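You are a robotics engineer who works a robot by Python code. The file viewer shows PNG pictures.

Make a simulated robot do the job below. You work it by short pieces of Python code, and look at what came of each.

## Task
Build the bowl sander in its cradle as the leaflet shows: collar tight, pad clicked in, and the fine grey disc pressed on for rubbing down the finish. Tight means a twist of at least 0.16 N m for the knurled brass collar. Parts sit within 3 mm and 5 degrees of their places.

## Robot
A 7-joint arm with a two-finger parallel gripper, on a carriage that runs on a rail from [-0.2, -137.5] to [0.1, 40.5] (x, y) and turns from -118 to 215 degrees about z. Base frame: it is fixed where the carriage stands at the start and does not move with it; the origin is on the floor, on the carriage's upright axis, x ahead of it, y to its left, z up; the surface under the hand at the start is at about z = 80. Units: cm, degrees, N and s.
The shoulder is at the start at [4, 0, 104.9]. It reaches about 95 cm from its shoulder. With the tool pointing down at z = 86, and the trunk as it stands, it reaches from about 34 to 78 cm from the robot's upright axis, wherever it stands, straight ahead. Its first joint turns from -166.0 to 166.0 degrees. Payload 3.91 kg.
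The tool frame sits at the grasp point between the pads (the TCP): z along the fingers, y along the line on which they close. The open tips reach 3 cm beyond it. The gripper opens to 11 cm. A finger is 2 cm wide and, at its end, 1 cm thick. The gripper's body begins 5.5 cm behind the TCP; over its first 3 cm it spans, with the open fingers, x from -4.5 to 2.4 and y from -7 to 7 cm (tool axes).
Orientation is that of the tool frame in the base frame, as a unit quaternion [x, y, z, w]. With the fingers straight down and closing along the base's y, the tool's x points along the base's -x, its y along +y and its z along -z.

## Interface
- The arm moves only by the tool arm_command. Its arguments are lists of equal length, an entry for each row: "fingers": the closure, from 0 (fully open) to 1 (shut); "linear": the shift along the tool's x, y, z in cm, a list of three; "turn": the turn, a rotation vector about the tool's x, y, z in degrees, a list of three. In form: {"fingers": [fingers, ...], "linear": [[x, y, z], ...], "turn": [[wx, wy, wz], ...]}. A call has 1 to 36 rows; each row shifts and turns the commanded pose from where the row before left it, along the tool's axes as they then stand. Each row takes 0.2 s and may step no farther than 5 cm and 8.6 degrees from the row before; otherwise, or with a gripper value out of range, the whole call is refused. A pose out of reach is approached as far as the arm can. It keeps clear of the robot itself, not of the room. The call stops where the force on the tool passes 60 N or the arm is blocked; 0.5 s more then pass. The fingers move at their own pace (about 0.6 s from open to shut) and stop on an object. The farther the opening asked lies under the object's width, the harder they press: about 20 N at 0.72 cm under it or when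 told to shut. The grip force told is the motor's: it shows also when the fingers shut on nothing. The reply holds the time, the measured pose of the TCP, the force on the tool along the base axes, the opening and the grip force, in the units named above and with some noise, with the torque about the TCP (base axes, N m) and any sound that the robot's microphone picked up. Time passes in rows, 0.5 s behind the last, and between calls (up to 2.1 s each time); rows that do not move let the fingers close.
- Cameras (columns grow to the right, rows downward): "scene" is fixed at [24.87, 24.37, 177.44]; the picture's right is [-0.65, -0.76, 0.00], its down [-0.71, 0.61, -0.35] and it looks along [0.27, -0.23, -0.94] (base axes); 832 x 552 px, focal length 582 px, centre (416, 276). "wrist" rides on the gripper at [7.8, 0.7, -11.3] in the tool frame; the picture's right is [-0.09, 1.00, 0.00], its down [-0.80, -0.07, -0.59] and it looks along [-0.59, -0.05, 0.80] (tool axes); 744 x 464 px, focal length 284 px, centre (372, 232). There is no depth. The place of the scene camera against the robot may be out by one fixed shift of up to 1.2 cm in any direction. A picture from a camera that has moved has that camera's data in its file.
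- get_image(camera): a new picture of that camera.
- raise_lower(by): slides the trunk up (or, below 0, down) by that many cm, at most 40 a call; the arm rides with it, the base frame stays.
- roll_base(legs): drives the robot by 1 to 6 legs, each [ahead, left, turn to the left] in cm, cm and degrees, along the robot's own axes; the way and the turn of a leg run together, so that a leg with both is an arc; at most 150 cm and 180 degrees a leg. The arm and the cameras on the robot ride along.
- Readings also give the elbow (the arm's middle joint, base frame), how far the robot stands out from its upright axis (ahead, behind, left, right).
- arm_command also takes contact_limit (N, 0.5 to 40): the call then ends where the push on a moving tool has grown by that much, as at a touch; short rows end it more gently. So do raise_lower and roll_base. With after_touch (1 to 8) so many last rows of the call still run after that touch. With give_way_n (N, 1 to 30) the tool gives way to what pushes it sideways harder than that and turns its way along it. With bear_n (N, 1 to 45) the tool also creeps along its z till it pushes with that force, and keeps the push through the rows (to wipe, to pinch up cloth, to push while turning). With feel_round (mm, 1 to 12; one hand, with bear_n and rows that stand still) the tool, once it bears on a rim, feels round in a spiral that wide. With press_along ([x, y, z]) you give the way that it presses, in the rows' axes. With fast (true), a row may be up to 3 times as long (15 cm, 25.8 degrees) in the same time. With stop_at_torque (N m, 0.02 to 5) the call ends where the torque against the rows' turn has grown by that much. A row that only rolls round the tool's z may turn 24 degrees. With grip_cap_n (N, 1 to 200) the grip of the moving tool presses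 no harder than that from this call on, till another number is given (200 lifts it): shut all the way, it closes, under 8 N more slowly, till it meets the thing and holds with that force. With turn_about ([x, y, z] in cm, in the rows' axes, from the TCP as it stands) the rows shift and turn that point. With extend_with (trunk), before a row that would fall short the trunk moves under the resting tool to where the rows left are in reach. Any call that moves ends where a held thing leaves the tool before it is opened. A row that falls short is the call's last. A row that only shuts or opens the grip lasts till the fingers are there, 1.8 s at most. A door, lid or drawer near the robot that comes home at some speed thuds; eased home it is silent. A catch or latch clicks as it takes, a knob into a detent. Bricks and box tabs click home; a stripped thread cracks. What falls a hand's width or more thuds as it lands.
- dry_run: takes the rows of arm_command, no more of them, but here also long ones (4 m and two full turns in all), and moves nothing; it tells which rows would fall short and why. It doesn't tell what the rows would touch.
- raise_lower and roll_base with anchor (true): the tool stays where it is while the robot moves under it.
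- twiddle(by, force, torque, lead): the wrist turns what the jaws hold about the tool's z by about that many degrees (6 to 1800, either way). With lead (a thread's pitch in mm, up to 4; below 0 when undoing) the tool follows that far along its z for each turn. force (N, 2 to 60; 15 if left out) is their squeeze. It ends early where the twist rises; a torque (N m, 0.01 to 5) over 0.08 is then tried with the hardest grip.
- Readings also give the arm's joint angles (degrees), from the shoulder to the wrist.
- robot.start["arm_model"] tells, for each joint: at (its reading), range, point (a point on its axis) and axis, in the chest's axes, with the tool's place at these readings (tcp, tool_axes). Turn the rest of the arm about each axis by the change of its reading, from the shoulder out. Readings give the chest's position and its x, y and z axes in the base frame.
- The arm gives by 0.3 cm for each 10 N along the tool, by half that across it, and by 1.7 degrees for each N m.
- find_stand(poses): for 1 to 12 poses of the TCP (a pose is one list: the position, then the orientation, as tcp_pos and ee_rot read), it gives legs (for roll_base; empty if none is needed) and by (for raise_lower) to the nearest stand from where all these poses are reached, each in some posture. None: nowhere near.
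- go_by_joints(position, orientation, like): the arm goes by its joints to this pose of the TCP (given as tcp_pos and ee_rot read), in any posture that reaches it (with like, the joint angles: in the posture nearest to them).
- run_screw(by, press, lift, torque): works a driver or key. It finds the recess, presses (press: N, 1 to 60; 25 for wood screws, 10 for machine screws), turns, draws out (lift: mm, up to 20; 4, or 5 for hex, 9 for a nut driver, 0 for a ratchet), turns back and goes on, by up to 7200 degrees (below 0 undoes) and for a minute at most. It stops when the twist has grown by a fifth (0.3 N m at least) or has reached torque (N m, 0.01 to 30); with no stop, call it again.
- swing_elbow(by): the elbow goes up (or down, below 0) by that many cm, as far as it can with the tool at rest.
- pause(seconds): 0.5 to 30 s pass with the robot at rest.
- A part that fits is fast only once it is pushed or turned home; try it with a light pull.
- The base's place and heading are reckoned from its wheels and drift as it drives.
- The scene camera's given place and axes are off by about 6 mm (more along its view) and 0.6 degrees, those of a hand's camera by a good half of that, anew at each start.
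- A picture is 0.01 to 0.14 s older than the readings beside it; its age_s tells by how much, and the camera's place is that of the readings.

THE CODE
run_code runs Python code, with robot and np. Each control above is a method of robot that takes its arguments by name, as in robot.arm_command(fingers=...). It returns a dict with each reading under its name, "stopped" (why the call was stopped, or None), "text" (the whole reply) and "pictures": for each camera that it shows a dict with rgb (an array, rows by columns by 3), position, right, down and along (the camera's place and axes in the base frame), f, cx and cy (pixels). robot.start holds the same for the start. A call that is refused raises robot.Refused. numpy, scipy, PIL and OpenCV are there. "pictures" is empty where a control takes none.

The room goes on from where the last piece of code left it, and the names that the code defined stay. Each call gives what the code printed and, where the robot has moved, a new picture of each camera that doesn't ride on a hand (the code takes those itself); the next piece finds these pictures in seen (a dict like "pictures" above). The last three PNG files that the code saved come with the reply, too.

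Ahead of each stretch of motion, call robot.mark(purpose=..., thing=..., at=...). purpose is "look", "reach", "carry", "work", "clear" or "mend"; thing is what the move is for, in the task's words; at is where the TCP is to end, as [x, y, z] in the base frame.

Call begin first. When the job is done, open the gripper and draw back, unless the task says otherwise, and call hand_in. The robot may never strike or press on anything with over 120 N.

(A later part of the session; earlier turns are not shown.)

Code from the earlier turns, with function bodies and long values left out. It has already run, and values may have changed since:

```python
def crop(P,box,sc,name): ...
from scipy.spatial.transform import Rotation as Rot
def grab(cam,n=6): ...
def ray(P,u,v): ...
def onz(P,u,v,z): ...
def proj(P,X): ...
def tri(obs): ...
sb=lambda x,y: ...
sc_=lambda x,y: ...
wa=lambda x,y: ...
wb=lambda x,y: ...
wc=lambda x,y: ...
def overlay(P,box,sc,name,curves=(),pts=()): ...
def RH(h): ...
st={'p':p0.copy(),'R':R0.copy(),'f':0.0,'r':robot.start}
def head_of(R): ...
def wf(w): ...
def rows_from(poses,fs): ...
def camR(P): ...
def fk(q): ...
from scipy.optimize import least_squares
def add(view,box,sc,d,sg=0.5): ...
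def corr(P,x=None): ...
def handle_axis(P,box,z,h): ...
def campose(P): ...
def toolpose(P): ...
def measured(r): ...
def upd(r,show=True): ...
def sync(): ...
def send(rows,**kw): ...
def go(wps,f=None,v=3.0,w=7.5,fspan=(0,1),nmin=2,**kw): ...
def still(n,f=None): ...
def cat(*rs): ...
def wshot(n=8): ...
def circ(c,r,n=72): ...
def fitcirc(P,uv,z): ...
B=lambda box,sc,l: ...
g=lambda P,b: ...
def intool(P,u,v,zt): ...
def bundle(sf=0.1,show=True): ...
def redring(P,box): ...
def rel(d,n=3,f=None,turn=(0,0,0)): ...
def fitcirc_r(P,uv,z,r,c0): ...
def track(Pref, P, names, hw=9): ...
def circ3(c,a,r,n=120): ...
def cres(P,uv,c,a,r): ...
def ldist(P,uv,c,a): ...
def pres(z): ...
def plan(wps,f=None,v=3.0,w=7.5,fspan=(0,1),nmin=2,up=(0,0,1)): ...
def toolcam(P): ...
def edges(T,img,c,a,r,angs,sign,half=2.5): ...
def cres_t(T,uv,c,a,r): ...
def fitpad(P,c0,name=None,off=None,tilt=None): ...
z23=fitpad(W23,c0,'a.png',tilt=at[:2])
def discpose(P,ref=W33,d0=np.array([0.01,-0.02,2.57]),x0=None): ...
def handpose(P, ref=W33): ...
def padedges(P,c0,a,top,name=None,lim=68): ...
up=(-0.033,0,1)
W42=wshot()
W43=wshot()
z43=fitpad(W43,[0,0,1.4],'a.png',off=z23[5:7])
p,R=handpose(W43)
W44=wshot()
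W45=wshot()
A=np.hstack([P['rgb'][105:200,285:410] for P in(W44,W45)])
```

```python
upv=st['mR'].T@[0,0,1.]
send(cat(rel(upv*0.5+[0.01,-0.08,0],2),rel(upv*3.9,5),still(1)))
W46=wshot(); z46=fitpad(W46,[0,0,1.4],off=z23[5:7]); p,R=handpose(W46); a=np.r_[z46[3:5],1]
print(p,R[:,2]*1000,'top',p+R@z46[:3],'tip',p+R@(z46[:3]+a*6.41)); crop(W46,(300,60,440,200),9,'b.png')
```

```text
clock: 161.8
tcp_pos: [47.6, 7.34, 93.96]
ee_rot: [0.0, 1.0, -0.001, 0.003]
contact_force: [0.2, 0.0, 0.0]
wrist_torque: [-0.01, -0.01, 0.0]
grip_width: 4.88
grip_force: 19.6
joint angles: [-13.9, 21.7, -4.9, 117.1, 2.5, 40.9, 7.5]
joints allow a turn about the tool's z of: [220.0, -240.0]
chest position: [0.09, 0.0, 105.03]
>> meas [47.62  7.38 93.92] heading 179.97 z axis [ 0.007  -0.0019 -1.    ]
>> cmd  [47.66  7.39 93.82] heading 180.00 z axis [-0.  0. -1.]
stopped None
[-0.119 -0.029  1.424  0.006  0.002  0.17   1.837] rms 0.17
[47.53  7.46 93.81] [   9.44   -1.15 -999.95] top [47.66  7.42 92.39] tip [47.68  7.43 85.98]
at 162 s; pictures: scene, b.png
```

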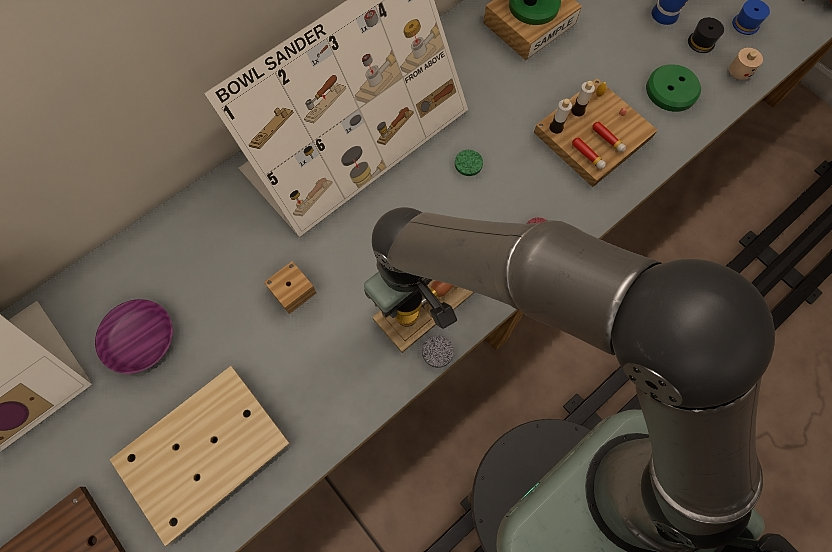

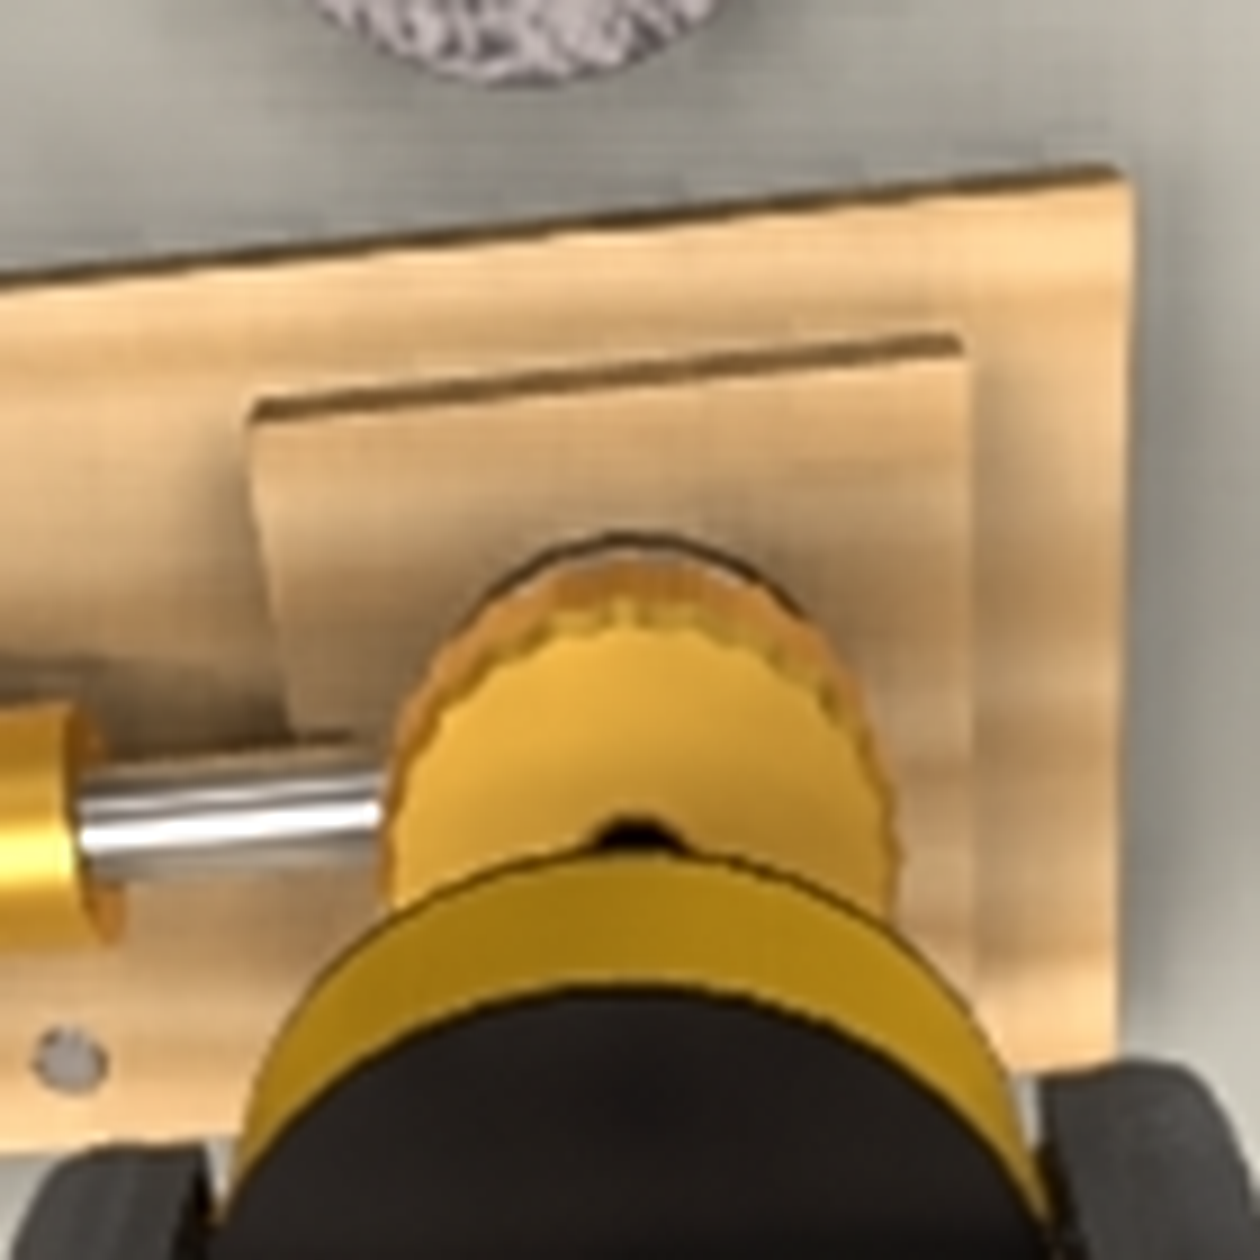

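```python
W46['fk']=(p,R)
he=onz(corr(W46),300+638/9,60+812/9,85.05); print('hole edge',he)
cc,e=fitcirc(W46,B((300,60),9,[(392,880),(402,790),(440,715),(520,650),(635,626),(740,648),(825,712),(875,790),(890,880)]),85.05);print(cc)
tip=p+R@(z46[:3]+np.r_[0.009,0,1]*6.41); d=np.r_[(cc[:2]+he[:2]+[0.57,0])/2-tip[:2],0]; print(tip,d)
dt=np.clip(R.T@d,-0.12,0.12)
send(cat(rel([dt[0],dt[1],0.6],3)))
robot.mark(purpose='mend',thing='click the pad in again',at=[47.5,7.42,89.15])
send(still(3),bear_n=20,feel_round=1.5)
W47=wshot(); z47=fitpad(W47,[0,0,1.4],off=z23[5:7]); p,R=handpose(W47); print(p,'top',p+R@z47[:3]); crop(W47,(280,72,460,262),7,'b.png')
```

```text
hole edge [46.98  7.5  85.05]
[47.52  7.45  1.98]
[47.66  7.42 85.98] [-0.13  0.06  0.  ]
clock: 162.9
tcp_pos: [47.36, 7.54, 93.3]
ee_rot: [0.0, 1.0, -0.001, 0.003]
contact_force: [-0.3, 1.2, -0.3]
wrist_torque: [-0.01, 0.0, -0.01]
grip_width: 4.88
grip_force: 19.0
joint angles: [-14.0, 22.1, -4.8, 117.7, 2.6, 39.9, 7.6]
joints allow a turn about the tool's z of: [220.0, -240.0]
chest position: [0.08, 0.0, 105.03]
>> meas [47.39  7.53 93.31] heading 179.97 z axis [ 0.0069 -0.0014 -1.    ]
>> cmd  [47.54  7.45 93.22] heading 180.00 z axis [-0.  0. -1.]
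stopped None
clock: 167.9
tcp_pos: [47.5, 7.55, 89.24]
ee_rot: [0.0, 1.0, 0.0, 0.006]
contact_force: [-1.2, -2.6, 1.0]
mean force: [0.5, -0.56, 2.87]
wrist_torque: [0.0, 0.01, -0.03]
grip_width: 4.88
grip_force: 19.5
joint angles: [-13.5, 26.7, -4.3, 118.8, 3.1, 34.0, 7.1]
joints allow a turn about the tool's z of: [220.0, -240.0]
the tool went since the first touch: [0.05, -0.04, -0.07]
chest position: [0.07, -0.02, 105.0]
heard: snap
stopped in row 3: it sank and bears again, or is held from two sides; the commanded pose is now the measured one
>> meas [47.52  7.5  89.26] heading 180.00 z axis [ 0.0112 -0.0012 -0.9999]
>> cmd  [47.54  7.45 93.22] heading 180.00 z axis [-0.  0. -1.]
stopped stopped in row 3: it sank and bears again, or is held from two sides; the commanded pose is now the measured one
[-0.11  -0.031  1.406  0.009  0.002  0.17   1.837] rms 0.11
[47.5   7.48 89.15] top [47.63  7.44 87.75]
at 168 s; pictures: scene, b.png
```

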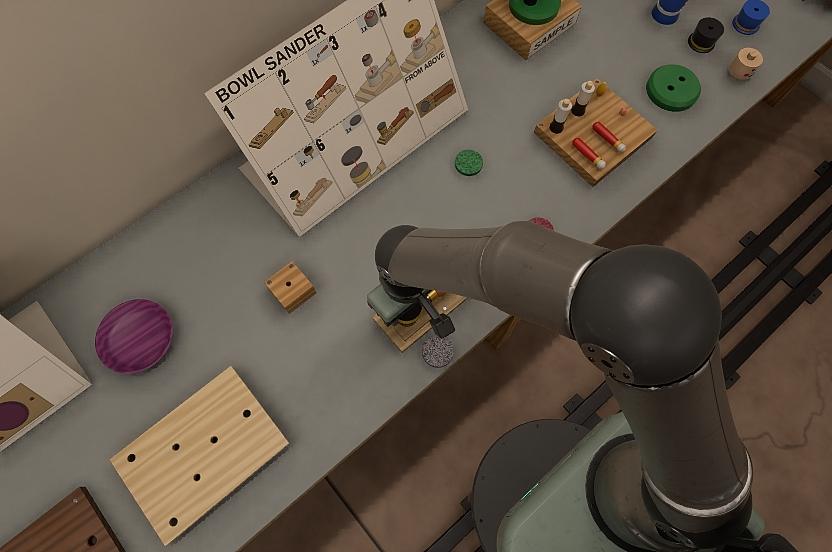

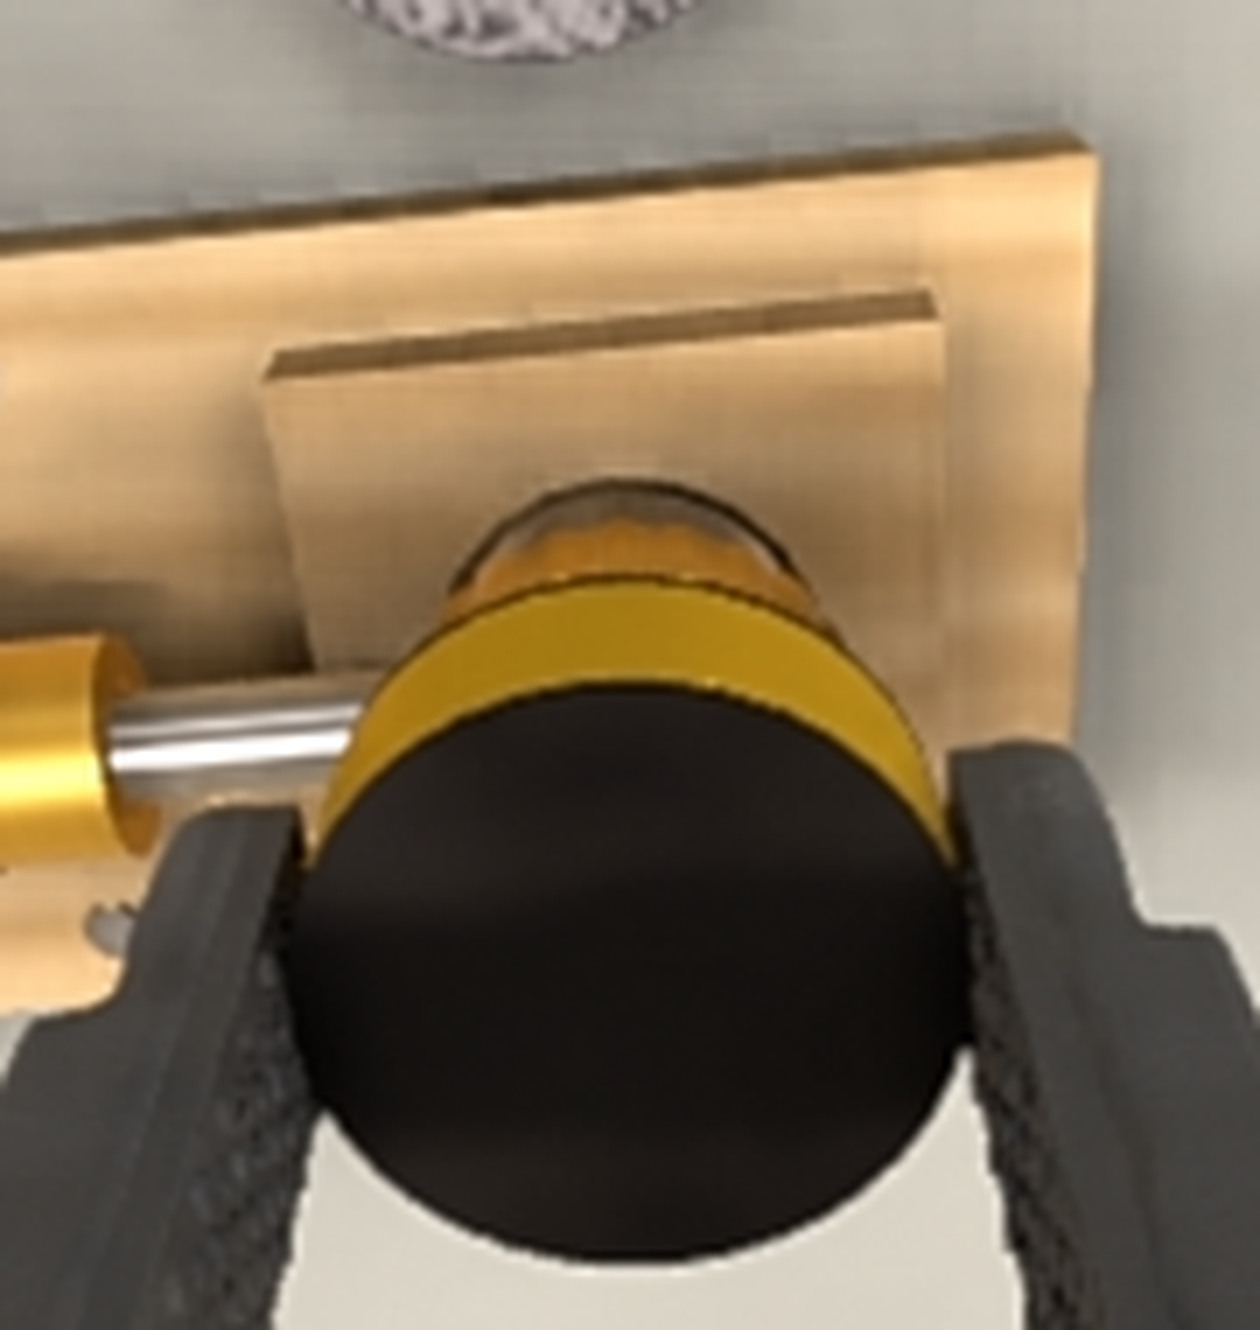

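```python
send(dict(fingers=[wf(5.4),wf(6.8),wf(6.8)],linear=[[0,0,0]]*3,turn=[[0,0,0]]*3))
W48=wshot(); z48=fitpad(W48,[0,0,1.4],off=z23[5:7]); p,R=handpose(W48); print(p,'top',p+R@z48[:3]); PADC=p+R@z48[:3]
st['p']=np.array(st['r']['tcp_pos'])*.5+p*.5; st['R']=st['mR'].copy()
robot.mark(purpose='reach',thing='fine grey disc',at=[39.9,7.2,83.25])
send(cat(plan([(44.5,7.35,89.6,180),(40.3,7.22,87.5,180),(39.9,7.2,85,180)],v=2.0),still(1)))
W49=wshot(); crop(W49,(280,110,460,270),7,'b.png')
```

```text
clock: 169.1
tcp_pos: [47.54, 7.48, 89.08]
ee_rot: [-0.001, 1.0, 0.001, 0.006]
contact_force: [-0.3, -0.6, -0.1]
mean force: [-0.01, -0.35, 0.15]
wrist_torque: [0.0, 0.05, 0.0]
grip_width: 6.79
grip_force: 0.1
joint angles: [-13.4, 26.9, -4.2, 118.8, 3.2, 33.9, 6.9]
joints allow a turn about the tool's z of: [220.0, -240.0]
chest position: [0.08, 0.0, 105.03]
>> meas [47.51  7.49 89.13] heading 180.11 z axis [ 0.0097  0.0001 -1.    ]
>> cmd  [47.52  7.5  89.26] heading 180.00 z axis [ 0.0112 -0.0012 -0.9999]
stopped None
[-0.053 -0.036  1.312  0.006  0.001  0.17   1.837] rms 0.12
[47.51  7.46 89.11] top [47.58  7.42 87.8 ]
clock: 171.0
tcp_pos: [39.73, 7.1, 85.01]
ee_rot: [-0.001, 1.0, 0.0, 0.0]
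contact_force: [0.6, 0.4, -0.3]
wrist_torque: [0.0, 0.0, 0.01]
grip_width: 6.79
grip_force: 0.0
joint angles: [-14.3, 25.5, -3.3, 132.9, 3.6, 21.7, 7.8]
joints allow a turn about the tool's z of: [220.0, -250.0]
chest position: [0.08, 0.0, 105.03]
>> meas [39.8   7.13 85.11] heading 180.15 z axis [-0.0001 -0.0012 -1.    ]
>> cmd  [39.9  7.2 85. ] heading 180.00 z axis [-0. -0. -1.]
stopped None
at 171 s; pictures: scene, b.png
```

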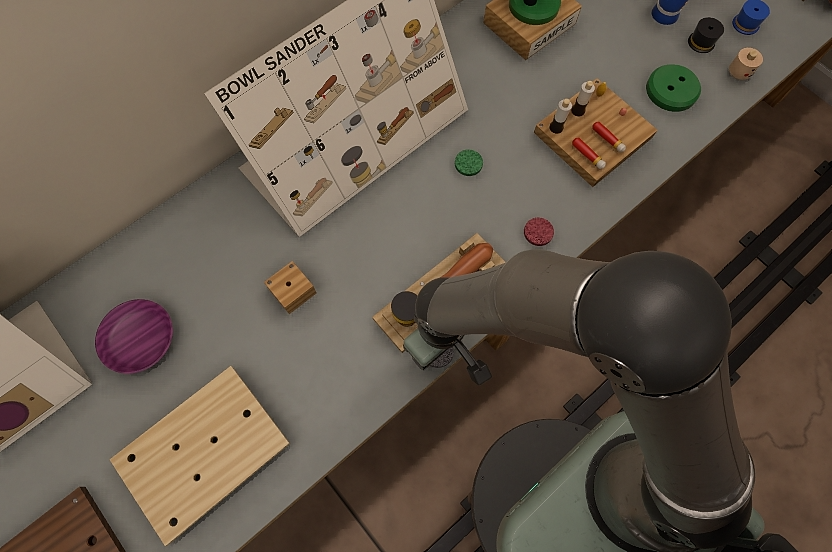

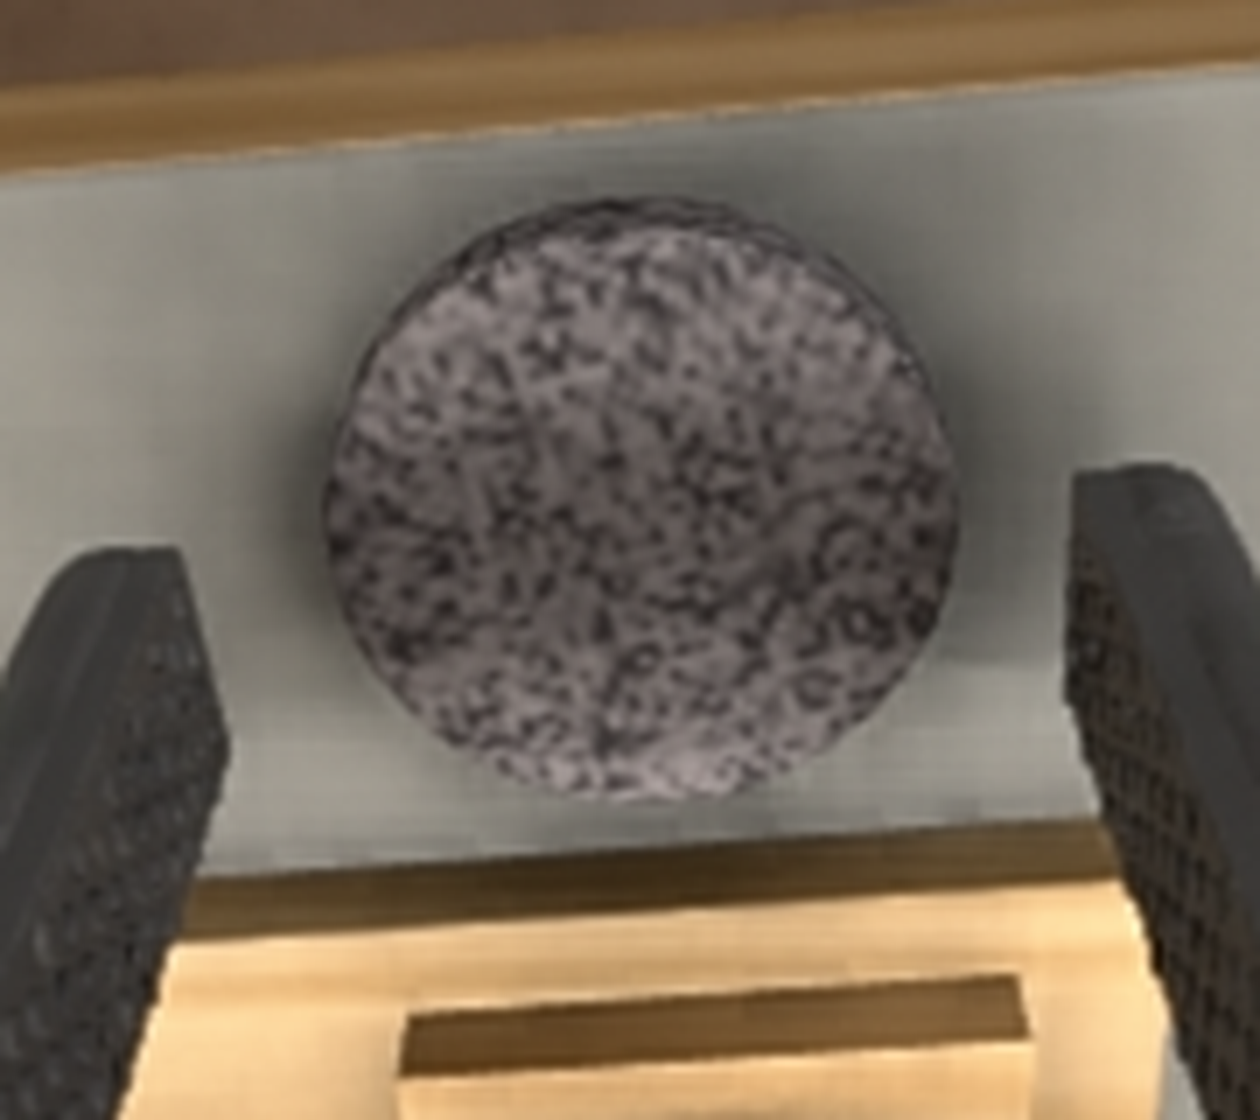

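```python
d49=B((280,110),7,[(321,520),(365,668),(480,762),(642,802),(800,762),(912,660),(961,515),(918,365),(805,265),(642,226),(490,262),(375,360)])
T=toolcam(W49); s=least_squares(lambda y:cres_t(T,np.array(d49),y,np.array([0,0,1.]),2.69),[0,0,4.35]); print(s.x)
c,ax,e=discpose(W49,x0=np.r_[s.x-[0.01,-0.02,2.57],0,0,0]); print(c,ax,e)
assert abs(c[2]-4.35)<0.2 and np.abs(c[:2]).max()<0.3
send(rel([c[0]*.8,(c[1]+0.02)*.8,c[2]-2.55],5),contact_limit=5)
r=send(dict(fingers=[wf(6.0),wf(5.3),1,1],linear=[[0,0,0]]*4,turn=[[0,0,0]]*4))
assert 5.0<r['grip_width']<5.5
W50=wshot(); print(discpose(W50))
st['p']=np.array(r['tcp_pos'])*.5+st['mp']*.5
robot.mark(purpose='carry',thing='fine grey disc onto the pad',at=[47.58,7.42,91.3])
send(cat(plan([(40.2,7.22,90.5,180),(43.3,7.3,93.6,180),(47.0,7.4,93.4,180),(47.56,7.4,92.2,180)],v=2.2),still(1)))
W51=wshot(); crop(W51,(280,72,460,262),7,'b.png')
c,ax,e=discpose(W51); p,R=handpose(W51); print('disc',c,ax,'hand',p,'disc world',p+R@c,R@ax*1000,'pad',PADC)
print('pad expected in tool',R.T@(PADC-p)); padedges(W51,R.T@(PADC-p),-R.T@[0,0,1.],True,lim=55)
```

```text
[0.02 0.05 4.31]
[-0.02  0.05  4.39] [0. 0. 1.] 0.2055429010830042
clock: 172.5
tcp_pos: [39.93, 7.34, 83.33]
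ee_rot: [-0.001, 1.0, 0.0, -0.001]
contact_force: [0.2, -0.1, 0.1]
wrist_torque: [0.0, 0.01, -0.03]
grip_width: 6.79
grip_force: 0.1
joint angles: [-14.1, 28.4, -2.9, 132.5, 4.0, 19.2, 7.7]
joints allow a turn about the tool's z of: [220.0, -250.0]
chest position: [0.08, 0.0, 105.03]
>> meas [39.99  7.31 83.38] heading 180.07 z axis [-0.0007 -0.0009 -1.    ]
>> cmd  [39.91  7.26 83.16] heading 180.00 z axis [-0. -0. -1.]
stopped None
clock: 173.8
tcp_pos: [39.93, 7.34, 83.33]
ee_rot: [-0.001, 1.0, 0.0, 0.0]
contact_force: [0.4, 0.1, 0.4]
mean force: [-0.11, 0.13, 0.18]
wrist_torque: [-0.03, -0.03, -0.01]
grip_width: 5.19
grip_force: 20.1
joint angles: [-14.1, 28.4, -2.9, 132.6, 4.0, 19.2, 7.7]
joints allow a turn about the tool's z of: [220.0, -250.0]
chest position: [0.08, 0.0, 105.03]
>> meas [39.92  7.29 83.36] heading 180.07 z axis [-0.0015 -0.0012 -1.    ]
>> cmd  [39.91  7.26 83.16] heading 180.00 z axis [-0. -0. -1.]
stopped None
(array([ 0.17, -0.02,  2.57]), array([0., 0., 1.]), np.float64(0.13813778198504084))
clock: 176.0
tcp_pos: [47.64, 7.6, 91.88]
ee_rot: [-0.001, 1.0, 0.0, -0.001]
contact_force: [0.8, -0.1, 0.0]
wrist_torque: [-0.02, -0.01, 0.02]
grip_width: 5.19
grip_force: 20.0
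joint angles: [-13.5, 24.0, -4.3, 117.4, 2.7, 38.8, 7.4]
joints allow a turn about the tool's z of: [220.0, -240.0]
chest position: [0.08, 0.0, 105.03]
>> meas [47.63  7.57 91.95] heading 180.07 z axis [-0.0018 -0.001  -1.    ]
>> cmd  [47.56  7.4  92.2 ] heading 180.00 z axis [ 0. -0. -1.]
stopped None
disc [ 0.16 -0.02  2.57] [0. 0. 1.] hand [47.64  7.56 91.85] disc world [47.47  7.54 89.28] [   -1.77     0.08 -1000.  ] pad [47.58  7.42 87.8 ]
pad expected in tool [ 0.05 -0.13  4.05]
fixed z [ 0.09 -0.09  4.05] 0.82 free [ 0.24 -0.06  3.56] 0.74
at 176 s; pictures: scene, b.png
```

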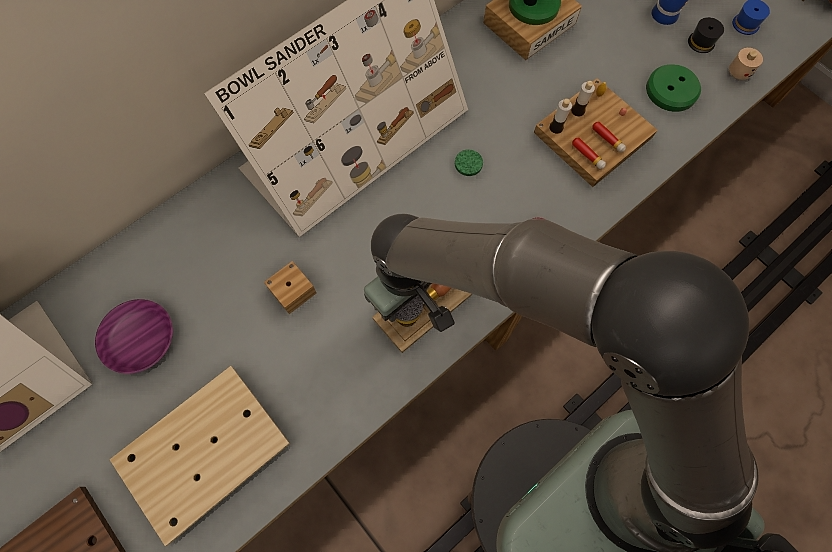

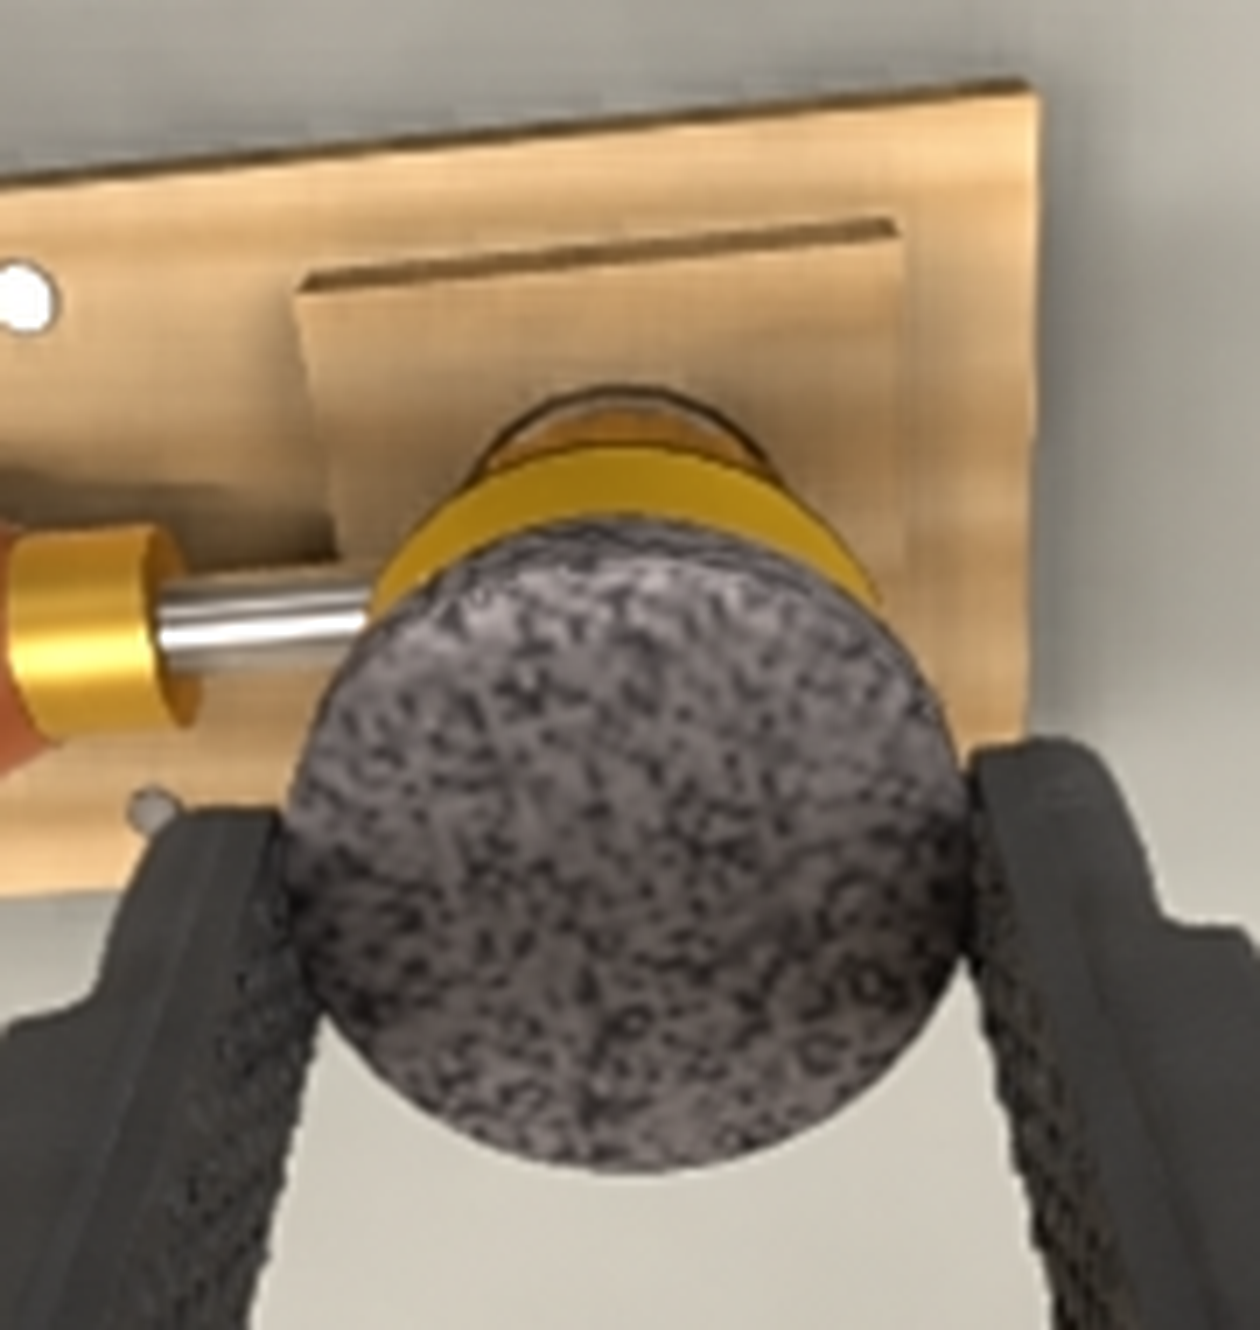

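```python
send(cat(rel([-0.06,-0.08,0.2],2),rel([0,0,0.2],2)))
robot.mark(purpose='work',thing='press the fine grey disc on',at=[47.7,7.46,91.33])
send(still(10),bear_n=16)
W52=wshot(); crop(W52,(280,72,460,262),7,'b.png')
c,ax,e=discpose(W52,x0=np.array([.15,0,0,0,0,0])); p,R=handpose(W52); print('disc',c,ax,'hand',p,'disc world',p+R@c,R@ax*1000)
padedges(W52,R.T@(PADC-p),-R.T@[0,0,1.],False,lim=55)
```

```text
clock: 177.1
tcp_pos: [47.7, 7.36, 91.76]
ee_rot: [-0.001, 1.0, 0.0, -0.001]
contact_force: [-0.1, -0.2, 1.4]
wrist_torque: [0.03, 0.02, -0.01]
grip_width: 5.19
grip_force: 19.3
joint angles: [-13.2, 24.3, -4.3, 117.4, 2.7, 38.5, 7.1]
joints allow a turn about the tool's z of: [220.0, -240.0]
chest position: [0.09, 0.0, 105.03]
>> meas [47.7   7.33 91.75] heading 180.07 z axis [-0.0017 -0.0014 -1.    ]
>> cmd  [47.62  7.32 91.8 ] heading 180.00 z axis [ 0. -0. -1.]
stopped None
clock: 179.3
tcp_pos: [47.75, 7.34, 91.4]
ee_rot: [-0.001, 1.0, 0.0, 0.0]
contact_force: [-1.2, -0.2, 15.9]
mean force: [-1.15, 0.19, 14.42]
wrist_torque: [-0.02, 0.12, -0.01]
grip_width: 5.19
grip_force: 19.1
joint angles: [-13.1, 24.8, -4.2, 117.3, 2.8, 38.1, 7.0]
joints allow a turn about the tool's z of: [220.0, -240.0]
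chest position: [0.02, -0.04, 104.89]
>> meas [47.79  7.35 91.31] heading 180.08 z axis [-0.0014 -0.0007 -1.    ]
>> cmd  [47.62  7.32 91.8 ] heading 180.00 z axis [ 0. -0. -1.]
stopped None
disc [ 0.16 -0.02  2.57] [0. 0. 1.] hand [47.71  7.33 91.41] disc world [47.55  7.3  88.85] [   -1.84     1.5  -1000.  ]
fixed z [0.17 0.11 3.62] 0.94 free [0.45 0.14 2.61] 0.77
at 179 s; pictures: scene, b.png
```

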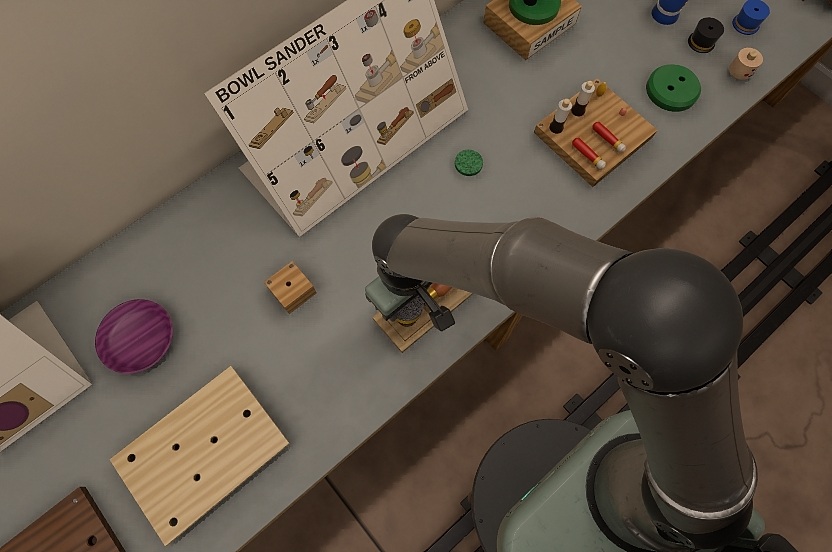

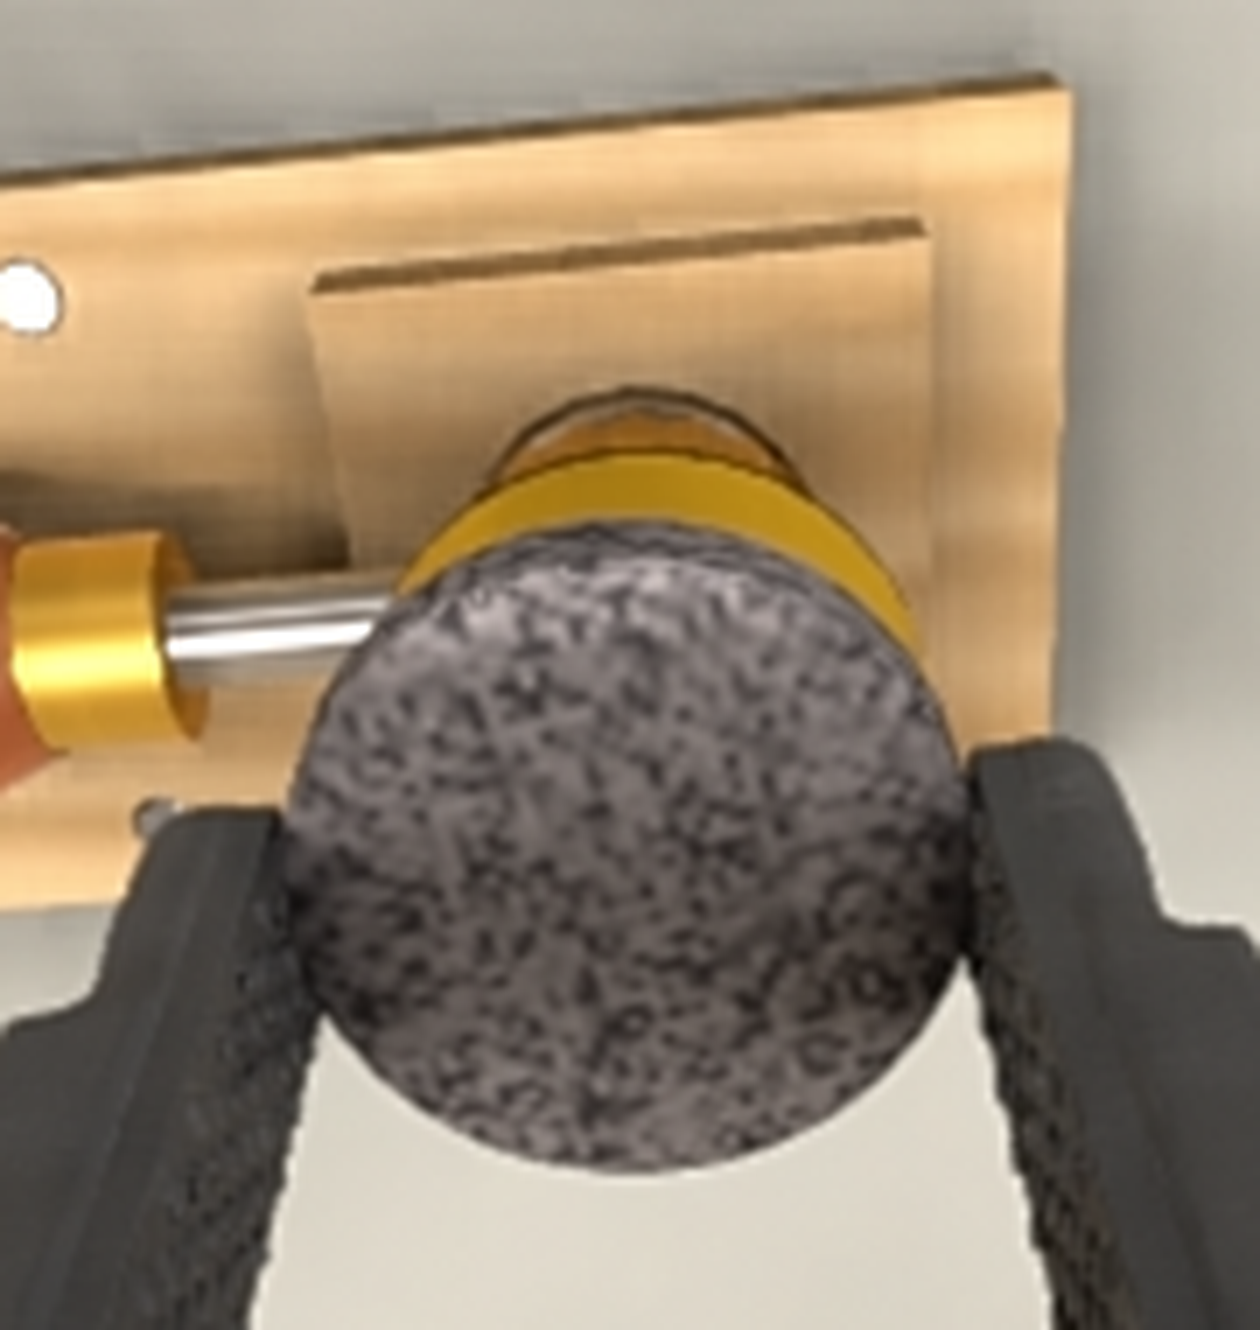

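```python
import io,contextlib
robot.mark(purpose='work',thing='light pull on the fine grey disc',at=[47.72,7.34,91.45])
def quiet(rows,**kw):
    with contextlib.redirect_stdout(io.StringIO()): r=send(rows,**kw)
    print(r['clock'],r['tcp_pos'],r.get('mean force'),r['wrist_torque'],r.get('heard'),r['stopped']); return r
r=quiet(cat(rel([0,0,-0.40],4),still(4)))
fz=r['mean force'][2]
if fz>-0.8 and not r.get('heard'):
    r=quiet(cat(rel([0,0,-min(0.2,(fz+1.0)*0.025)],2),still(4)))
W53=wshot()
```

```text
181.0 [47.73, 7.33, 91.4] [0.81, 1.37, 4.94] [0.03, 0.02, -0.01] None None
182.3 [47.74, 7.34, 91.4] [0.09, 0.37, 3.01] [0.0, 0.02, 0.02] None None
at 182 s; pictures: scene
```

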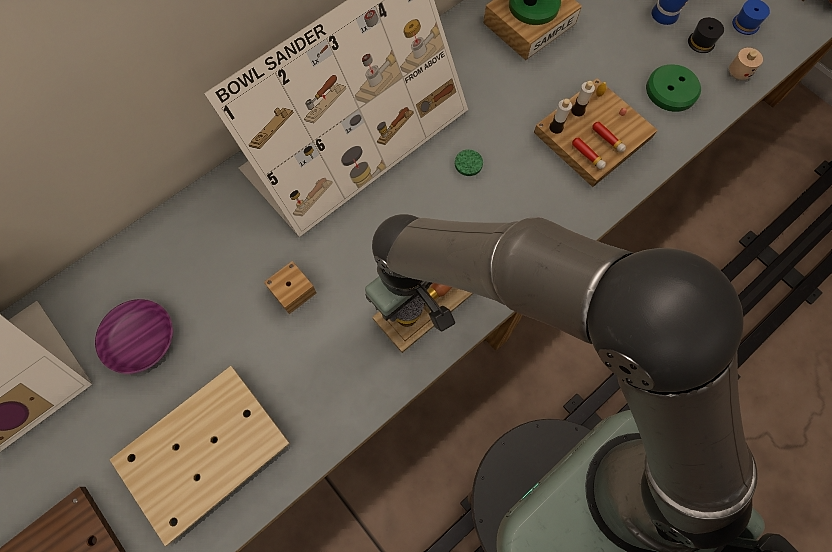

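```python
robot.mark(purpose='work', thing='fine grey disc', at=[47.74,7.34,91.7])
r=quiet(cat(rel([0,0,-0.12],2),still(4)))
print(r['mean force'], r['tcp_pos'], r.get('heard'), r['stopped'])
print(r['text'])
```

```text
183.6 [47.7, 7.3, 91.4] [0.62, 0.45, -0.09] [0.0, -0.01, 0.01] None None
[0.62, 0.45, -0.09] [47.7, 7.3, 91.4] None None
clock: 183.6
tcp_pos: [47.7, 7.3, 91.4]
ee_rot: [-0.001, 1.0, 0.0, 0.0]
contact_force: [1.0, 0.6, -0.6]
mean force: [0.62, 0.45, -0.09]
wrist_torque: [0.0, -0.01, 0.01]
grip_width: 5.19
grip_force: 19.5
joint angles: [-13.1, 24.6, -4.2, 117.6, 2.7, 38.0, 7.0]
elbow: [22.63, 4.1, 137.7]
joints allow a turn about the tool's z of: [220.0, -240.0]
trunk travel left (down, up): [-49.4, 9.6]
robot x, y, heading: [-0.16, 0.01, 0.2]
stands out: [52.8, 20.9, 61.5, 158.5]
chest position: [-0.02, 0.03, 105.01]
chest axes: [[1.0, 0.0, 0.0], [0.0, 1.0, 0.0], [0.0, 0.0, 1.0]]
at 184 s; pictures: scene
```

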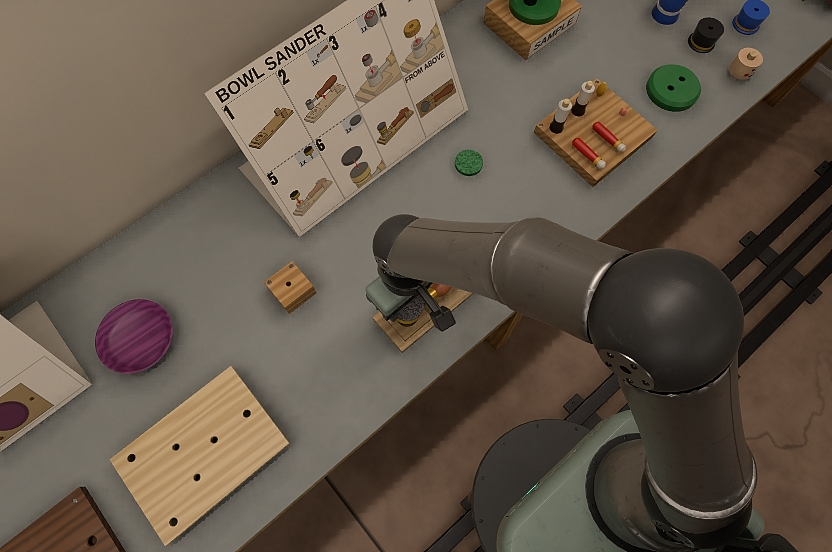

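```python
r=quiet(cat(rel([0,0,-0.06],1),still(5)))
print(r['mean force'], r['tcp_pos'], r.get('heard'), r['stopped'])
```

```text
184.9 [47.84, 7.23, 91.34] [-0.12, 0.16, -0.23] [0.0, -0.01, 0.01] None None
[-0.12, 0.16, -0.23] [47.84, 7.23, 91.34] None None
at 185 s; pictures: scene
```

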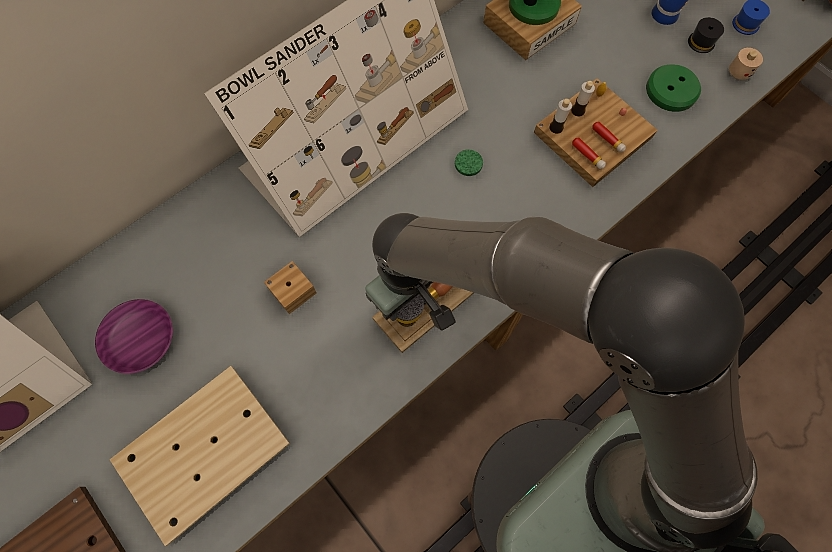

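```python
r=quiet(cat(rel([0,0,-0.06],1),still(5)))
print(r['mean force'], r['tcp_pos'], r.get('heard'), r['stopped'])
W54=wshot()
crop(W54,(280,72,460,262),7,'a.png')
crop(W53,(280,72,460,262),7,'b.png')
```

```text
186.2 [47.68, 7.17, 91.53] [0.15, 0.02, -0.04] [0.02, -0.02, 0.0] None None
[0.15, 0.02, -0.04] [47.68, 7.17, 91.53] None None
at 186 s; pictures: scene, a.png, b.png
```

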